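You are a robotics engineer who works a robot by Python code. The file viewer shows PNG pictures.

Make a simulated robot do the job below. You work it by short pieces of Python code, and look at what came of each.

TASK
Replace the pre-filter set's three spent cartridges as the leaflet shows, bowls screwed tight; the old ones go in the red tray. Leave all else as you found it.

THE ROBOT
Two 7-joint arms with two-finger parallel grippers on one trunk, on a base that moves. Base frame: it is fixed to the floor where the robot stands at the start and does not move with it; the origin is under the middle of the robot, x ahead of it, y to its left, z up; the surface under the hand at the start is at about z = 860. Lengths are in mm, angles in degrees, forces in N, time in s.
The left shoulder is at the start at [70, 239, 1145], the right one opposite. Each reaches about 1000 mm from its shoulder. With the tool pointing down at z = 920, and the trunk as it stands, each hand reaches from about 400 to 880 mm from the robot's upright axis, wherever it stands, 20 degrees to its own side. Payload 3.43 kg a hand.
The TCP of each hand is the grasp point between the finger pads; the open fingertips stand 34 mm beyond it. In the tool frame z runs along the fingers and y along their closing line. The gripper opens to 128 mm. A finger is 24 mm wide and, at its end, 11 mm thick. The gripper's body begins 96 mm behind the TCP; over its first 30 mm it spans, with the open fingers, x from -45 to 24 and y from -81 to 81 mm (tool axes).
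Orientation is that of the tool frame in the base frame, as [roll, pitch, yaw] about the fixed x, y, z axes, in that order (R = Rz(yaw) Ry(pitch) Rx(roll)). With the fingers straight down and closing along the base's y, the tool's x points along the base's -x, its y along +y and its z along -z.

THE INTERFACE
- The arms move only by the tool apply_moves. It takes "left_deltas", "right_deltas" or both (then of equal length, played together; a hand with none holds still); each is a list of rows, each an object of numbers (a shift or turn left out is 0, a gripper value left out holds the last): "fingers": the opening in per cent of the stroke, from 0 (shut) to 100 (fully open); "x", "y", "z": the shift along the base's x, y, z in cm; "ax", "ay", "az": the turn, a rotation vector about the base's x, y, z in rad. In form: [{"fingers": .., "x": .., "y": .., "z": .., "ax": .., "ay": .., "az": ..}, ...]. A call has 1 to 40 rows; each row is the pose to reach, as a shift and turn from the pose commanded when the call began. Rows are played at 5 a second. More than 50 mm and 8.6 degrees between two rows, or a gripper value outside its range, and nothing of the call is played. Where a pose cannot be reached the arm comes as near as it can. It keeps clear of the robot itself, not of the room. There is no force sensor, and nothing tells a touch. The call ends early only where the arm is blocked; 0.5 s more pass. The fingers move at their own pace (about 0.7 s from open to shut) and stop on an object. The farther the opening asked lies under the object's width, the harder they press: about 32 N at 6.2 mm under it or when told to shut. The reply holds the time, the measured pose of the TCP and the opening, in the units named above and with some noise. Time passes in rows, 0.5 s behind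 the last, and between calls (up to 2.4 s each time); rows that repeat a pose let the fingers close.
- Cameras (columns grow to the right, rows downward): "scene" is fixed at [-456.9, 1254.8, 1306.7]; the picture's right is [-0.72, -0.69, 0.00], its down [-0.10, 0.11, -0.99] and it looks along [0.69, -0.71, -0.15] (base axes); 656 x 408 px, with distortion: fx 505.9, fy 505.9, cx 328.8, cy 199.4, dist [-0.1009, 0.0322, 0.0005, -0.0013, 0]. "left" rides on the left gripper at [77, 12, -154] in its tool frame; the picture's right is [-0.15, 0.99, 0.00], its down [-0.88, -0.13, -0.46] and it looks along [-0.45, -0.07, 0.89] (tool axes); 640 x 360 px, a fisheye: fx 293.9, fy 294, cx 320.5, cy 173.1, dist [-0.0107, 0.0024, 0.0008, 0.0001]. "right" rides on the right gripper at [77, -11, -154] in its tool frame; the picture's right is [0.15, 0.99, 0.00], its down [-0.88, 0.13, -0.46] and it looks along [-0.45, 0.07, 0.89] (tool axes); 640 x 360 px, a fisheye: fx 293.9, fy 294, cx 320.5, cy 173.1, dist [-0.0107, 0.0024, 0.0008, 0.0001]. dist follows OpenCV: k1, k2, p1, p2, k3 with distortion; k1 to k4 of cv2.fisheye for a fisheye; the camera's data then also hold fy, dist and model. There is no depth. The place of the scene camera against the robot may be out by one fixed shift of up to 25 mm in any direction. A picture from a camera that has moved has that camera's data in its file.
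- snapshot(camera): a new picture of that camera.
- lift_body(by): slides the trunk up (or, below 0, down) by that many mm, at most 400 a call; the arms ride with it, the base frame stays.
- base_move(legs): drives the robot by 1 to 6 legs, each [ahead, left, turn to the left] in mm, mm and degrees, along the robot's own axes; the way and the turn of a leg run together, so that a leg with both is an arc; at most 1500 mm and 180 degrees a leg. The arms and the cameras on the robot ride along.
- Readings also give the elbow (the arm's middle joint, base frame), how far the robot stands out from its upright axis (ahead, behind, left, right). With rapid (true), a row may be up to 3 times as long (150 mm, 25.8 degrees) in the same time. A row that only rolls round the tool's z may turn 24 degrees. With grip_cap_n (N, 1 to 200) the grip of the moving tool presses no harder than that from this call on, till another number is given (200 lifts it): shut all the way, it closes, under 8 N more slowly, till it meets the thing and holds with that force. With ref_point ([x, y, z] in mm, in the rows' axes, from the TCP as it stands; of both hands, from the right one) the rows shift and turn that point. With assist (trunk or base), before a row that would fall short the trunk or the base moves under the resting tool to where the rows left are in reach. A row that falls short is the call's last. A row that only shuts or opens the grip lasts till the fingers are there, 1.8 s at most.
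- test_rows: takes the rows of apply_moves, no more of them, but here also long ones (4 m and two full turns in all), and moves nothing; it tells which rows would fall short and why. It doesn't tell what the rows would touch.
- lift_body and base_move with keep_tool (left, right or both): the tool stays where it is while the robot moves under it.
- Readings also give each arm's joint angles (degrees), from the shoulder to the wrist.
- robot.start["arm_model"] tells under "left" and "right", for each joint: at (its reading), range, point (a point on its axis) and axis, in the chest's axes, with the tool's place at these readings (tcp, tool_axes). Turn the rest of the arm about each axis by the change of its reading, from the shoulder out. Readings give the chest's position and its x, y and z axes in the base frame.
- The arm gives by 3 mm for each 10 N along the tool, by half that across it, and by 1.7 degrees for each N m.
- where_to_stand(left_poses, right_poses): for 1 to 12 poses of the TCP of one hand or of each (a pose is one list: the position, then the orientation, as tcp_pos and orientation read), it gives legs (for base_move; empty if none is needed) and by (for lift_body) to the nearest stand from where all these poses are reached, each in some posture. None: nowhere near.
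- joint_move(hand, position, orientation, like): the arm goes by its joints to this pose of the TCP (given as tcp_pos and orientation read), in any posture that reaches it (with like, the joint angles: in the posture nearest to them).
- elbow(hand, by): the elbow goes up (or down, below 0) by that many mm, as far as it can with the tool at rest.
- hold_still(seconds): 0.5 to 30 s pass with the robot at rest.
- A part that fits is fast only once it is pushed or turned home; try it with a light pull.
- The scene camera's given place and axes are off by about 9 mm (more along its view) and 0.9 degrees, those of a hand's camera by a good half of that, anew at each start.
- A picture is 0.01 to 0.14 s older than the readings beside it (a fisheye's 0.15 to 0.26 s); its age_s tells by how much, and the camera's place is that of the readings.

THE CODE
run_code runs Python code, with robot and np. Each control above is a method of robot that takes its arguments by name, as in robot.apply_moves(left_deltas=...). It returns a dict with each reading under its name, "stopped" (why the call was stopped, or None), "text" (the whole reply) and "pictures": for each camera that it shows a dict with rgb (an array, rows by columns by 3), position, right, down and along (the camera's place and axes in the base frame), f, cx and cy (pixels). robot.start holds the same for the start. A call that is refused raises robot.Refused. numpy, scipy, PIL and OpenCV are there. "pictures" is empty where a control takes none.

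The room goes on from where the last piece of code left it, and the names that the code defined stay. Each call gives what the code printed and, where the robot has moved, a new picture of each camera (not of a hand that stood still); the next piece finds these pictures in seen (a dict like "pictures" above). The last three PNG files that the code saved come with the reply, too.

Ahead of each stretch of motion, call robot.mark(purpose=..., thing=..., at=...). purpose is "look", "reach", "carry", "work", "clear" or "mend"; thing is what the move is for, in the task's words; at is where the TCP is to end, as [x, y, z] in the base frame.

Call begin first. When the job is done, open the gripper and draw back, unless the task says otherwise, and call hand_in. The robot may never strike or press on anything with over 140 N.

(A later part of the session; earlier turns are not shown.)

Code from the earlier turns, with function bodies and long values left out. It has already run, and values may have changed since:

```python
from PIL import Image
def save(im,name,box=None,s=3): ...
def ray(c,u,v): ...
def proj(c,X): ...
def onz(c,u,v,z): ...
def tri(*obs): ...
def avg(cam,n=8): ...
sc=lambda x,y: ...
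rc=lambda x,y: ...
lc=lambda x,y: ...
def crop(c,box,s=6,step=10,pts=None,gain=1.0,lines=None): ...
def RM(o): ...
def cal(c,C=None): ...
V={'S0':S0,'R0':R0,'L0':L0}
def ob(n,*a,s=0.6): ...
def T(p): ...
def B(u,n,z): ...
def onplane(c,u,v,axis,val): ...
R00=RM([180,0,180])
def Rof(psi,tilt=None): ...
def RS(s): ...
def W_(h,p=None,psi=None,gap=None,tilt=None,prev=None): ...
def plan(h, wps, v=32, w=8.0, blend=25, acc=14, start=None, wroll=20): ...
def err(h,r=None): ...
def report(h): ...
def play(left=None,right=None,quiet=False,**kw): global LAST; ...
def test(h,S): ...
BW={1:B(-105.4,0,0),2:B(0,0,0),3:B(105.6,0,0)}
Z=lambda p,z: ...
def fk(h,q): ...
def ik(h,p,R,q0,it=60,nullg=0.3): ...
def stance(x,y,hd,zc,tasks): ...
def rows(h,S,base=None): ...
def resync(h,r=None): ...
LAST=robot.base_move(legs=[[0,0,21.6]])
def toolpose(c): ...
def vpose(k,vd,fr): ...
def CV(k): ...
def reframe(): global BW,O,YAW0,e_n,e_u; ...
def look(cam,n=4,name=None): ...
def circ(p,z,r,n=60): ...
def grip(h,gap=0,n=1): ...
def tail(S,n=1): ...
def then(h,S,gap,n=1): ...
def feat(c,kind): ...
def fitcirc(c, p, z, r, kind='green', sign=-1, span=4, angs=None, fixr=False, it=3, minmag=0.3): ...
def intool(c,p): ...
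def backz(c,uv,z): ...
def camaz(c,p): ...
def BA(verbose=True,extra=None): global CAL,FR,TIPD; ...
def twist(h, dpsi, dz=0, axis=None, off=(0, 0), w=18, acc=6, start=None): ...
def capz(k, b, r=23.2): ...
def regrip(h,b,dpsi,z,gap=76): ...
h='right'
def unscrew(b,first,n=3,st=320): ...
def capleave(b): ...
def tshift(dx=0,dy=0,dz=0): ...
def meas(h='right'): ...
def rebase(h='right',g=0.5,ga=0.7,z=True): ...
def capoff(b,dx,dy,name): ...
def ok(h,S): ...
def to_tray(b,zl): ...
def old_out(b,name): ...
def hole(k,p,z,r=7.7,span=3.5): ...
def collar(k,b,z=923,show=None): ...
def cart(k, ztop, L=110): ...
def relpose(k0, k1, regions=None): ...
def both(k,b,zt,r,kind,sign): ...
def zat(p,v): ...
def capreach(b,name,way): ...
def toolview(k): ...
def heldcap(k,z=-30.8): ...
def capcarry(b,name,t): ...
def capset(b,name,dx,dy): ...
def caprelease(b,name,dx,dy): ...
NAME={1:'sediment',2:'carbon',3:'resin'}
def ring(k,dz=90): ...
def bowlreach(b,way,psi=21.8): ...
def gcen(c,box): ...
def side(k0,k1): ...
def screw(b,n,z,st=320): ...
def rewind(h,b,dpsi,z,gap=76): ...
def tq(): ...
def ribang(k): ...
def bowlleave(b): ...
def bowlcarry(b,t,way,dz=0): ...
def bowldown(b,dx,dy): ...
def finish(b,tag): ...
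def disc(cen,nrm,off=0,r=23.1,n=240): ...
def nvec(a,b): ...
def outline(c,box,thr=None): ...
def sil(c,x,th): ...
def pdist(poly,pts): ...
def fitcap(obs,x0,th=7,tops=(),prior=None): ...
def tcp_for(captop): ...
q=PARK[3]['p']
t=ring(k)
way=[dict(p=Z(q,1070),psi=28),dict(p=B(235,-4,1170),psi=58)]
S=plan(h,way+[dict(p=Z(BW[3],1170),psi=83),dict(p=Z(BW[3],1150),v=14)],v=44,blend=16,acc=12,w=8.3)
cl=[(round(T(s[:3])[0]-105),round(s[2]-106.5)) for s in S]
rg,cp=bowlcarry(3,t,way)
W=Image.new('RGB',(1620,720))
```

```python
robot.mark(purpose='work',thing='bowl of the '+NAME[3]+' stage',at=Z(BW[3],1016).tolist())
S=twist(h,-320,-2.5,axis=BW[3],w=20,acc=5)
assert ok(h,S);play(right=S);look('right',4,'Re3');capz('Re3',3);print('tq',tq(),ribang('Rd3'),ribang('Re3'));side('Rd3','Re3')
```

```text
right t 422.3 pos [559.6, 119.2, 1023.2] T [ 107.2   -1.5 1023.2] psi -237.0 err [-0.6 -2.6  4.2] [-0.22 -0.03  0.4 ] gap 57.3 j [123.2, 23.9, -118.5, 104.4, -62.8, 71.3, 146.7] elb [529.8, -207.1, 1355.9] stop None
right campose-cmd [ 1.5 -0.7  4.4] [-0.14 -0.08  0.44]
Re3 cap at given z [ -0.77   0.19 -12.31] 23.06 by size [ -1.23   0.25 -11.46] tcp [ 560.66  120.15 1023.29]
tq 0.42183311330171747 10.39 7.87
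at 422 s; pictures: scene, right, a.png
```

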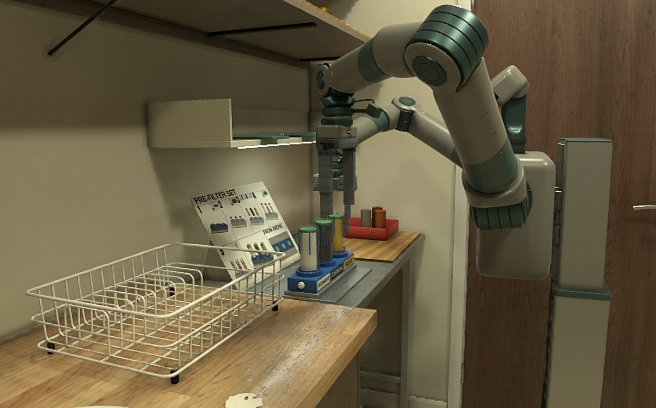

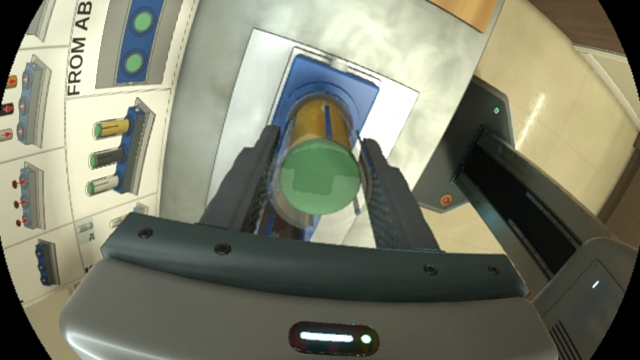

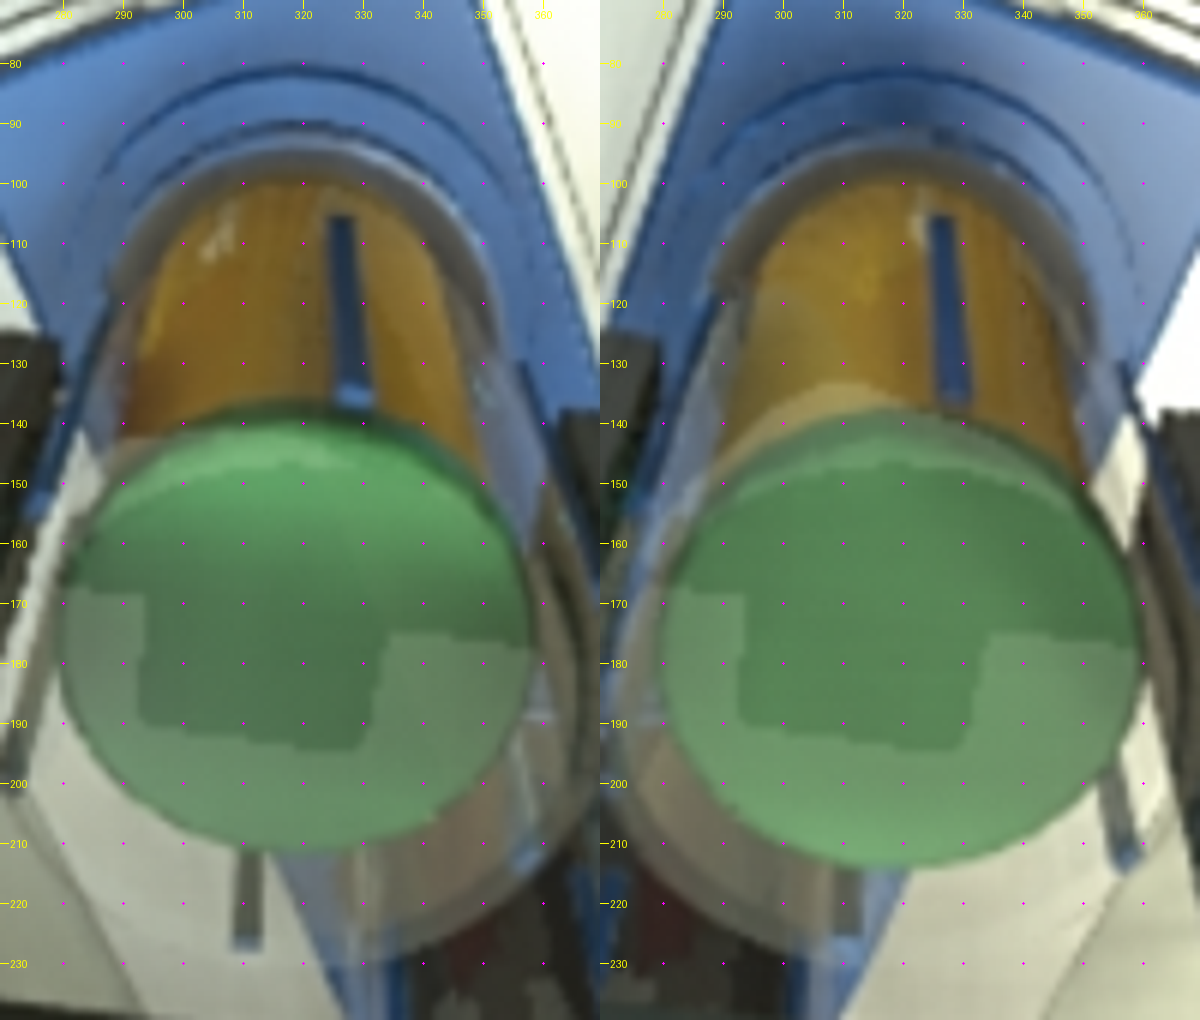

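```python
finish(3,'X')
```

```text
right t 431.8 pos [561.3, 121.3, 1018.9] T [ 105.9    0.8 1018.9] psi -237.0 err [ 1.1 -0.5  0.9] [0.17 0.11 0.5 ] gap 56.8 j [122.5, 24.2, -118.1, 104.8, -63.4, 71.0, 147.1] elb [532.2, -206.7, 1352.4] stop None
right t 441.2 pos [560.8, 122.2, 1017.6] T [ 104.9    0.7 1017.6] psi -237.0 err [0.6 0.4 2.2] [-0.08  0.31  0.4 ] gap 56.3 j [121.4, 24.4, -117.0, 104.8, -64.4, 71.8, 147.9] elb [533.6, -205.5, 1345.6] stop None
right t 446.3 pos [561.4, 122.8, 1017.4] T [ 104.5    1.5 1017.4] psi 83.0 err [1.2 1.  1.4] [0.04 0.3  0.3 ] gap 57.4 j [99.5, 28.4, -86.3, 104.6, -79.7, 95.6, -164.5] elb [576.7, -213.9, 1216.2] stop None
right campose-cmd [ 0.6  2.4 -0.4] [0.03 0.27 0.18]
zero 0.24185171575271758 7.86
right t 449.3 pos [560.7, 121.7, 1015.5] T [ 105.3    0.4 1015.5] psi -44.0 err [ 0.5 -0.1  0.5] [-0.14 -0.15  2.2 ] gap 57.4 j [106.0, 28.4, -95.1, 104.9, -76.1, 89.0, -40.5] elb [569.0, -220.5, 1251.9] stop None
right campose-cmd [-0.6  1.   0.3] [-0.09 -0.09  2.13]
torque 2.1650758396702154 slip 8.49
X5 cap at given z [ -0.35  -0.1  -20.21] 23.15 by size [ -0.52  -0.08 -19.91] tcp [ 560.17  122.23 1015.39]
at 449 s; pictures: scene, right, a.png
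```

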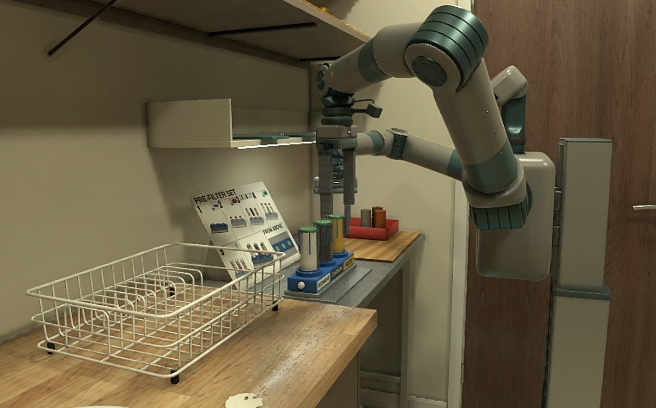

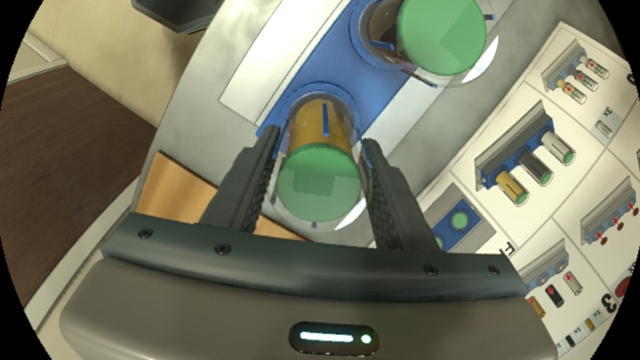

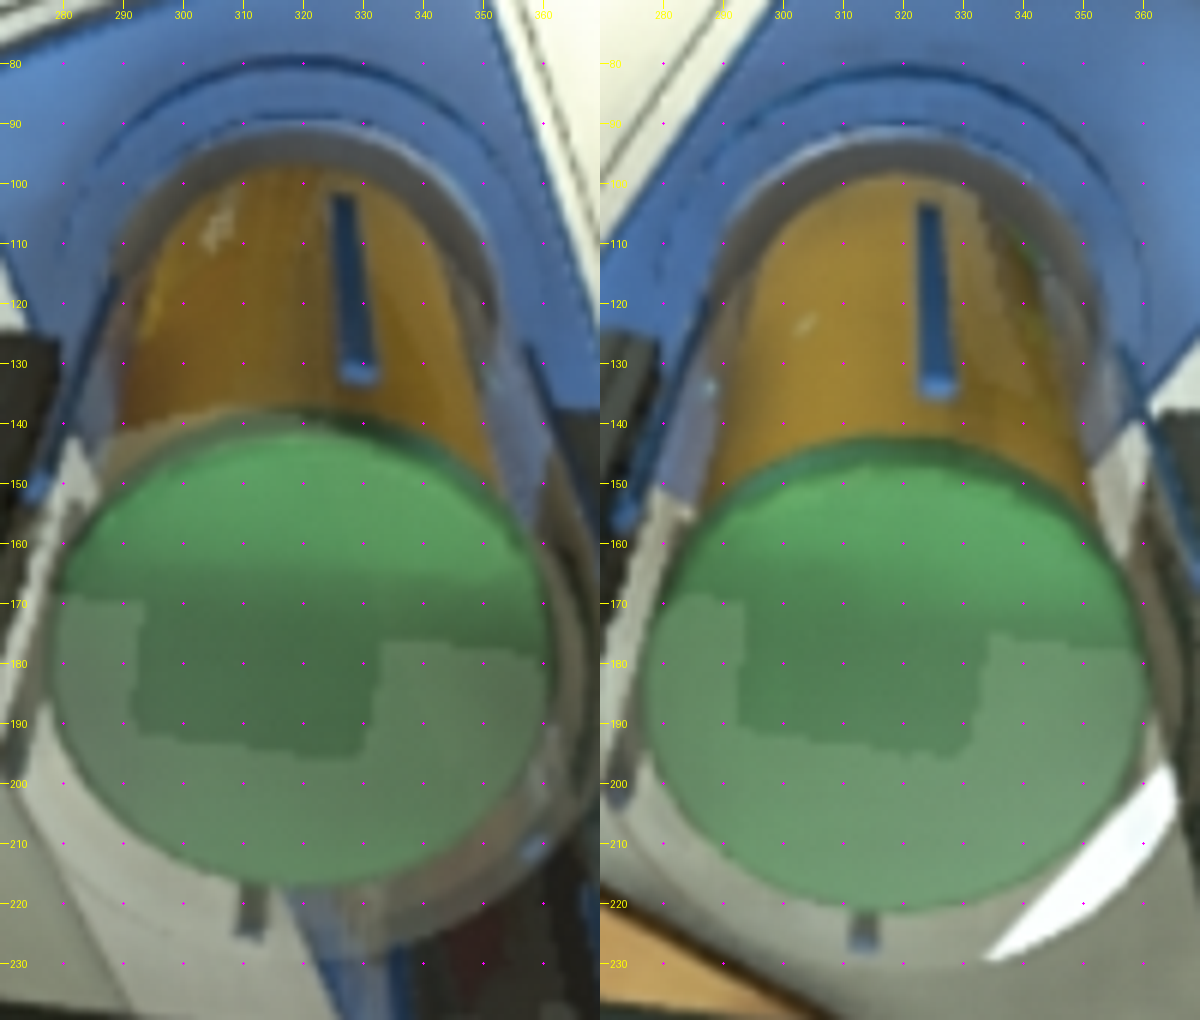

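```python
pe=B(150,-100,1160)
robot.mark(purpose='clear',thing='bowl of the '+NAME[3]+' stage',at=pe.tolist())
s1=W_(h,gap=78)
S=np.concatenate([[s1],plan(h,[dict(p=Z(BW[3],1112),v=30),dict(p=pe,psi=0,gap=110)],v=40,blend=16,acc=10,start=s1)])
for s in S: print(T(s[:3]),s[3:].round(0))
assert ok(h,S);play(right=tail(S))
look('right',6,'F1');look('scene',8,'FS1')
crop(V['F1'],(0,0,640,360),2).save('a.png')
W=Image.new('RGB',(1500,900))
W.paste(crop(V['S0'],(270,180,420,310),5),(0,0));W.paste(crop(V['FS1'],(270,180,420,310),5),(750,0));W.crop((0,0,1500,650)).save('b.png')
```

```text
[ 105.1    0.  1015. ] [-44.   0.   0.  78.]
[ 105.1    0.  1019.3] [-44.   0.   0.  78.]
[ 105.1    0.  1032. ] [-44.   0.   0.  78.]
[ 105.1    0.  1053.3] [-44.   0.   0.  78.]
[ 105.1    0.  1080.8] [-44.   0.   0.  78.]
[ 106.4   -2.9 1108.8] [-43.   0.   0.  79.]
[ 113.6  -18.9 1121.1] [-36.   0.   0.  84.]
[ 121.1  -35.7 1129.1] [-28.   0.   0.  89.]
[ 128.6  -52.4 1137.2] [-21.   0.   0.  95.]
[ 136.1  -69.  1145.1] [-14.   0.   0. 100.]
[ 142.2  -82.6 1151.6] [ -8.   0.   0. 104.]
[ 146.5  -92.3 1156.3] [ -3.   0.   0. 108.]
[ 149.1  -98.1 1159.1] [ -1.   0.   0. 109.]
[ 150. -100. 1160.] [  0.   0.   0. 110.]
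right t 453.2 pos [484.2, 43.8, 1159.9] T [ 149.3  -99.5 1159.9] psi 0.0 err [ 0.2  0.8 -0.1] [ 0.  -0.2  0.1] gap 108.9 j [115.5, 35.4, -80.6, 114.7, -60.7, 102.2, -74.1] elb [543.3, -276.2, 1310.1] stop None
right campose-cmd [-2.1  1.3 -0.5] [ 0.1  -0.06  0.1 ]
at 453 s; pictures: scene, right, a.png, b.png
```

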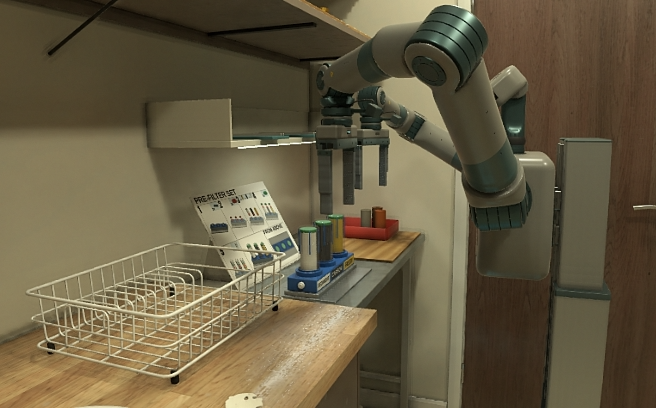

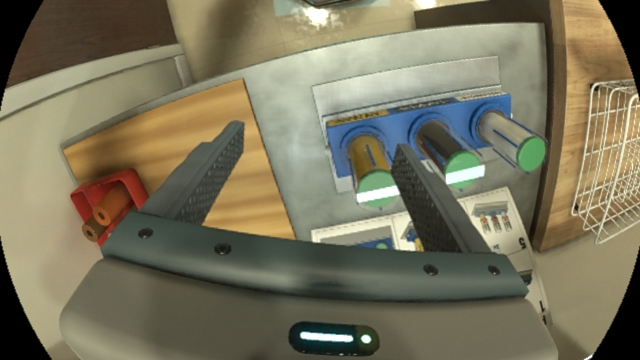

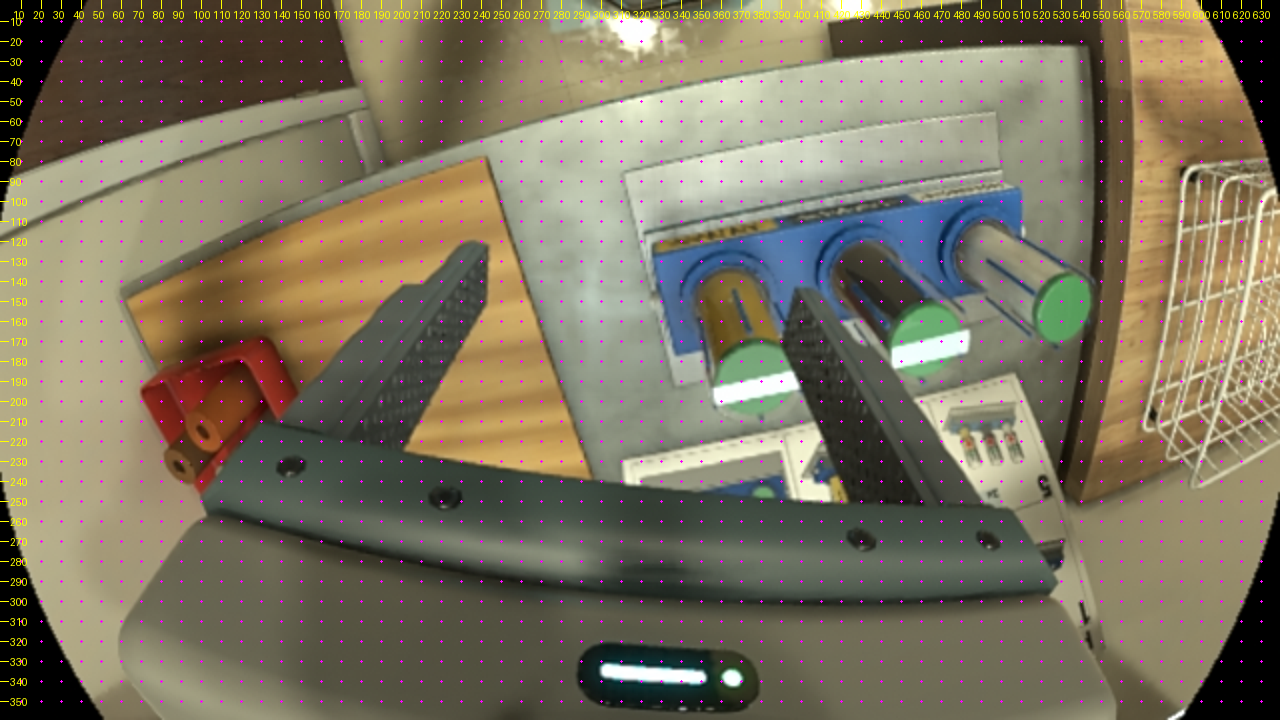

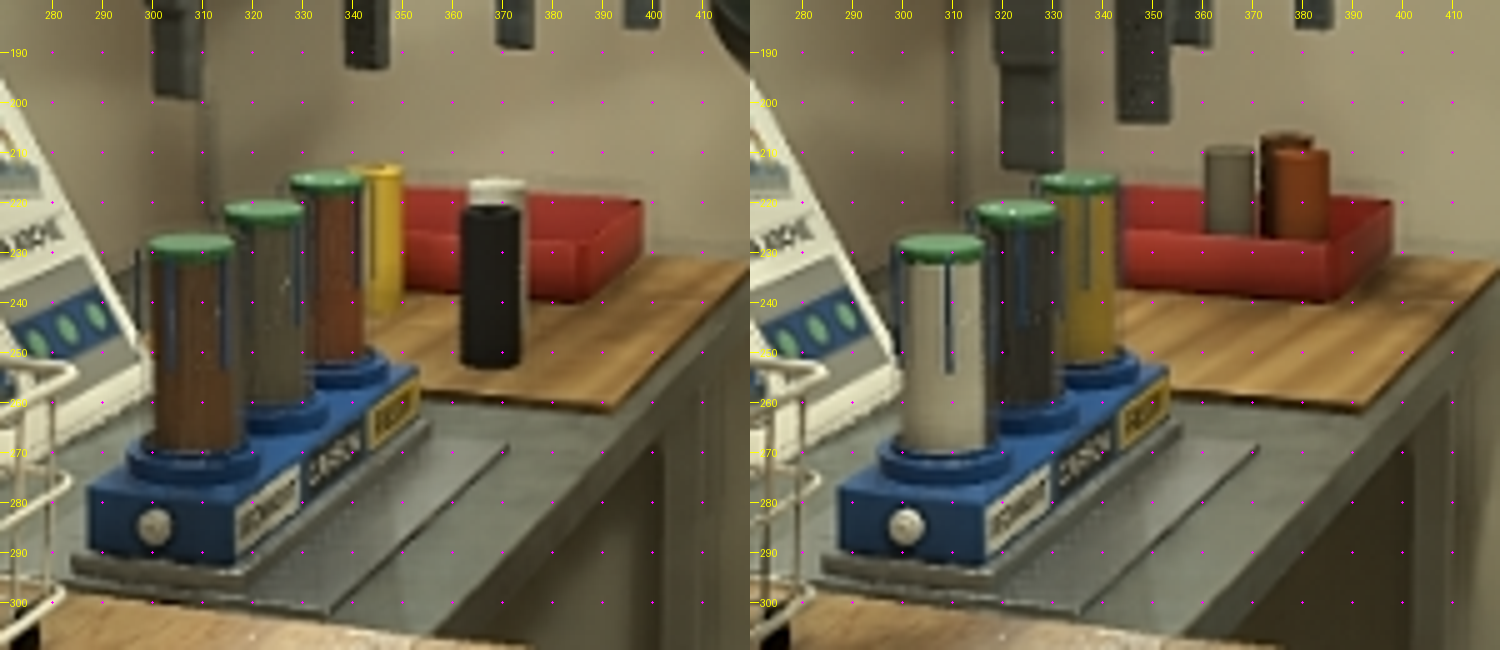

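```python
a=V['S0']['rgb'];b=V['FS1']['rgb'];b=b*(a[230:400,0:280].mean()/b[230:400,0:280].mean())
W=Image.new('RGB',(1312,816+0))
W.paste(Image.fromarray(np.clip(a,0,255).astype('uint8')),(0,0));W.paste(Image.fromarray(np.clip(b,0,255).astype('uint8')),(656,0))
W.paste(Image.fromarray(np.clip(np.abs(a-b)*4,0,255).astype('uint8')),(0,408))
l=robot.snapshot(camera='left')['pictures']['left'];W.paste(Image.fromarray(np.asarray(l['rgb']).astype('uint8')),(656,408));W.save('a.png')
print(LAST['left_finger_gap'],LAST['right_finger_gap'])
```

```text
127.9 108.9
at 453 s; pictures: a.png
```

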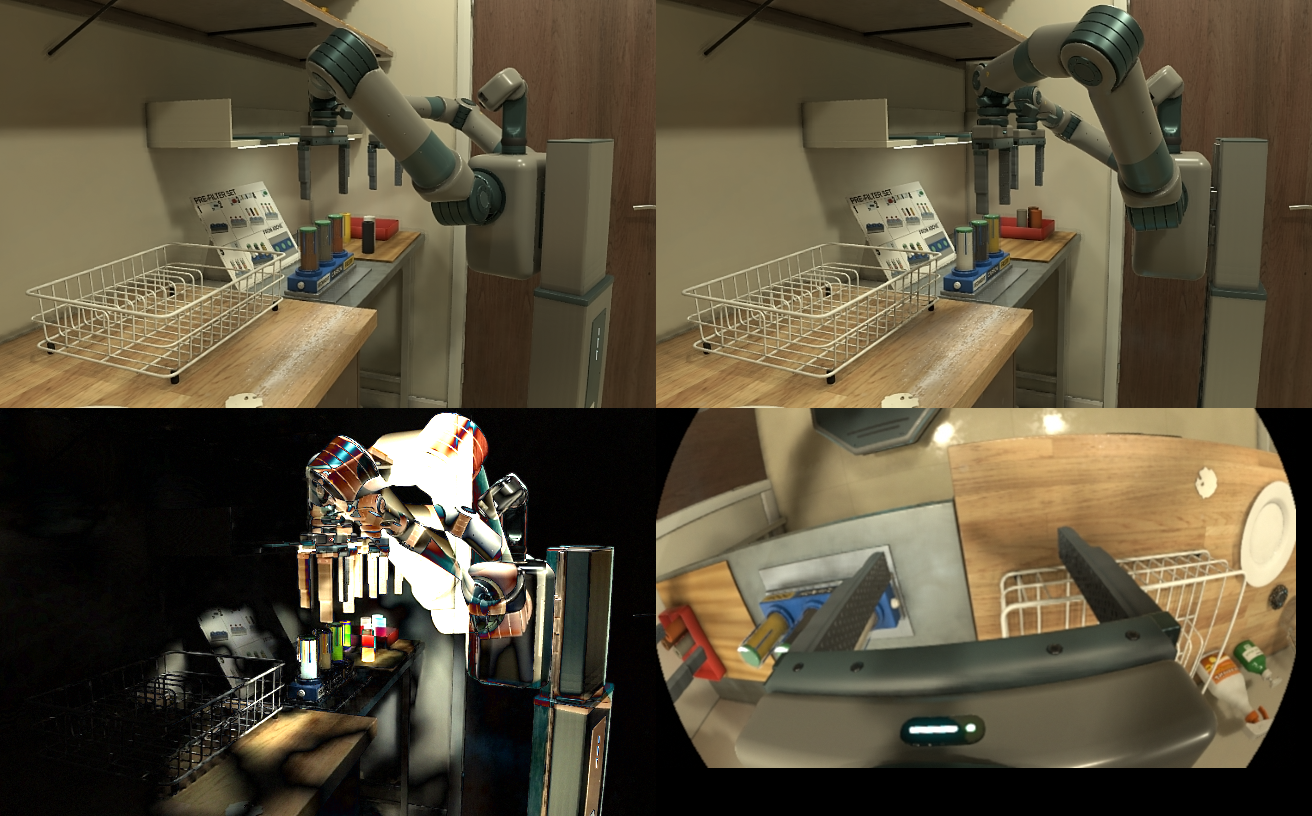

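Request:
hand_in()

```text
Handed in.
```

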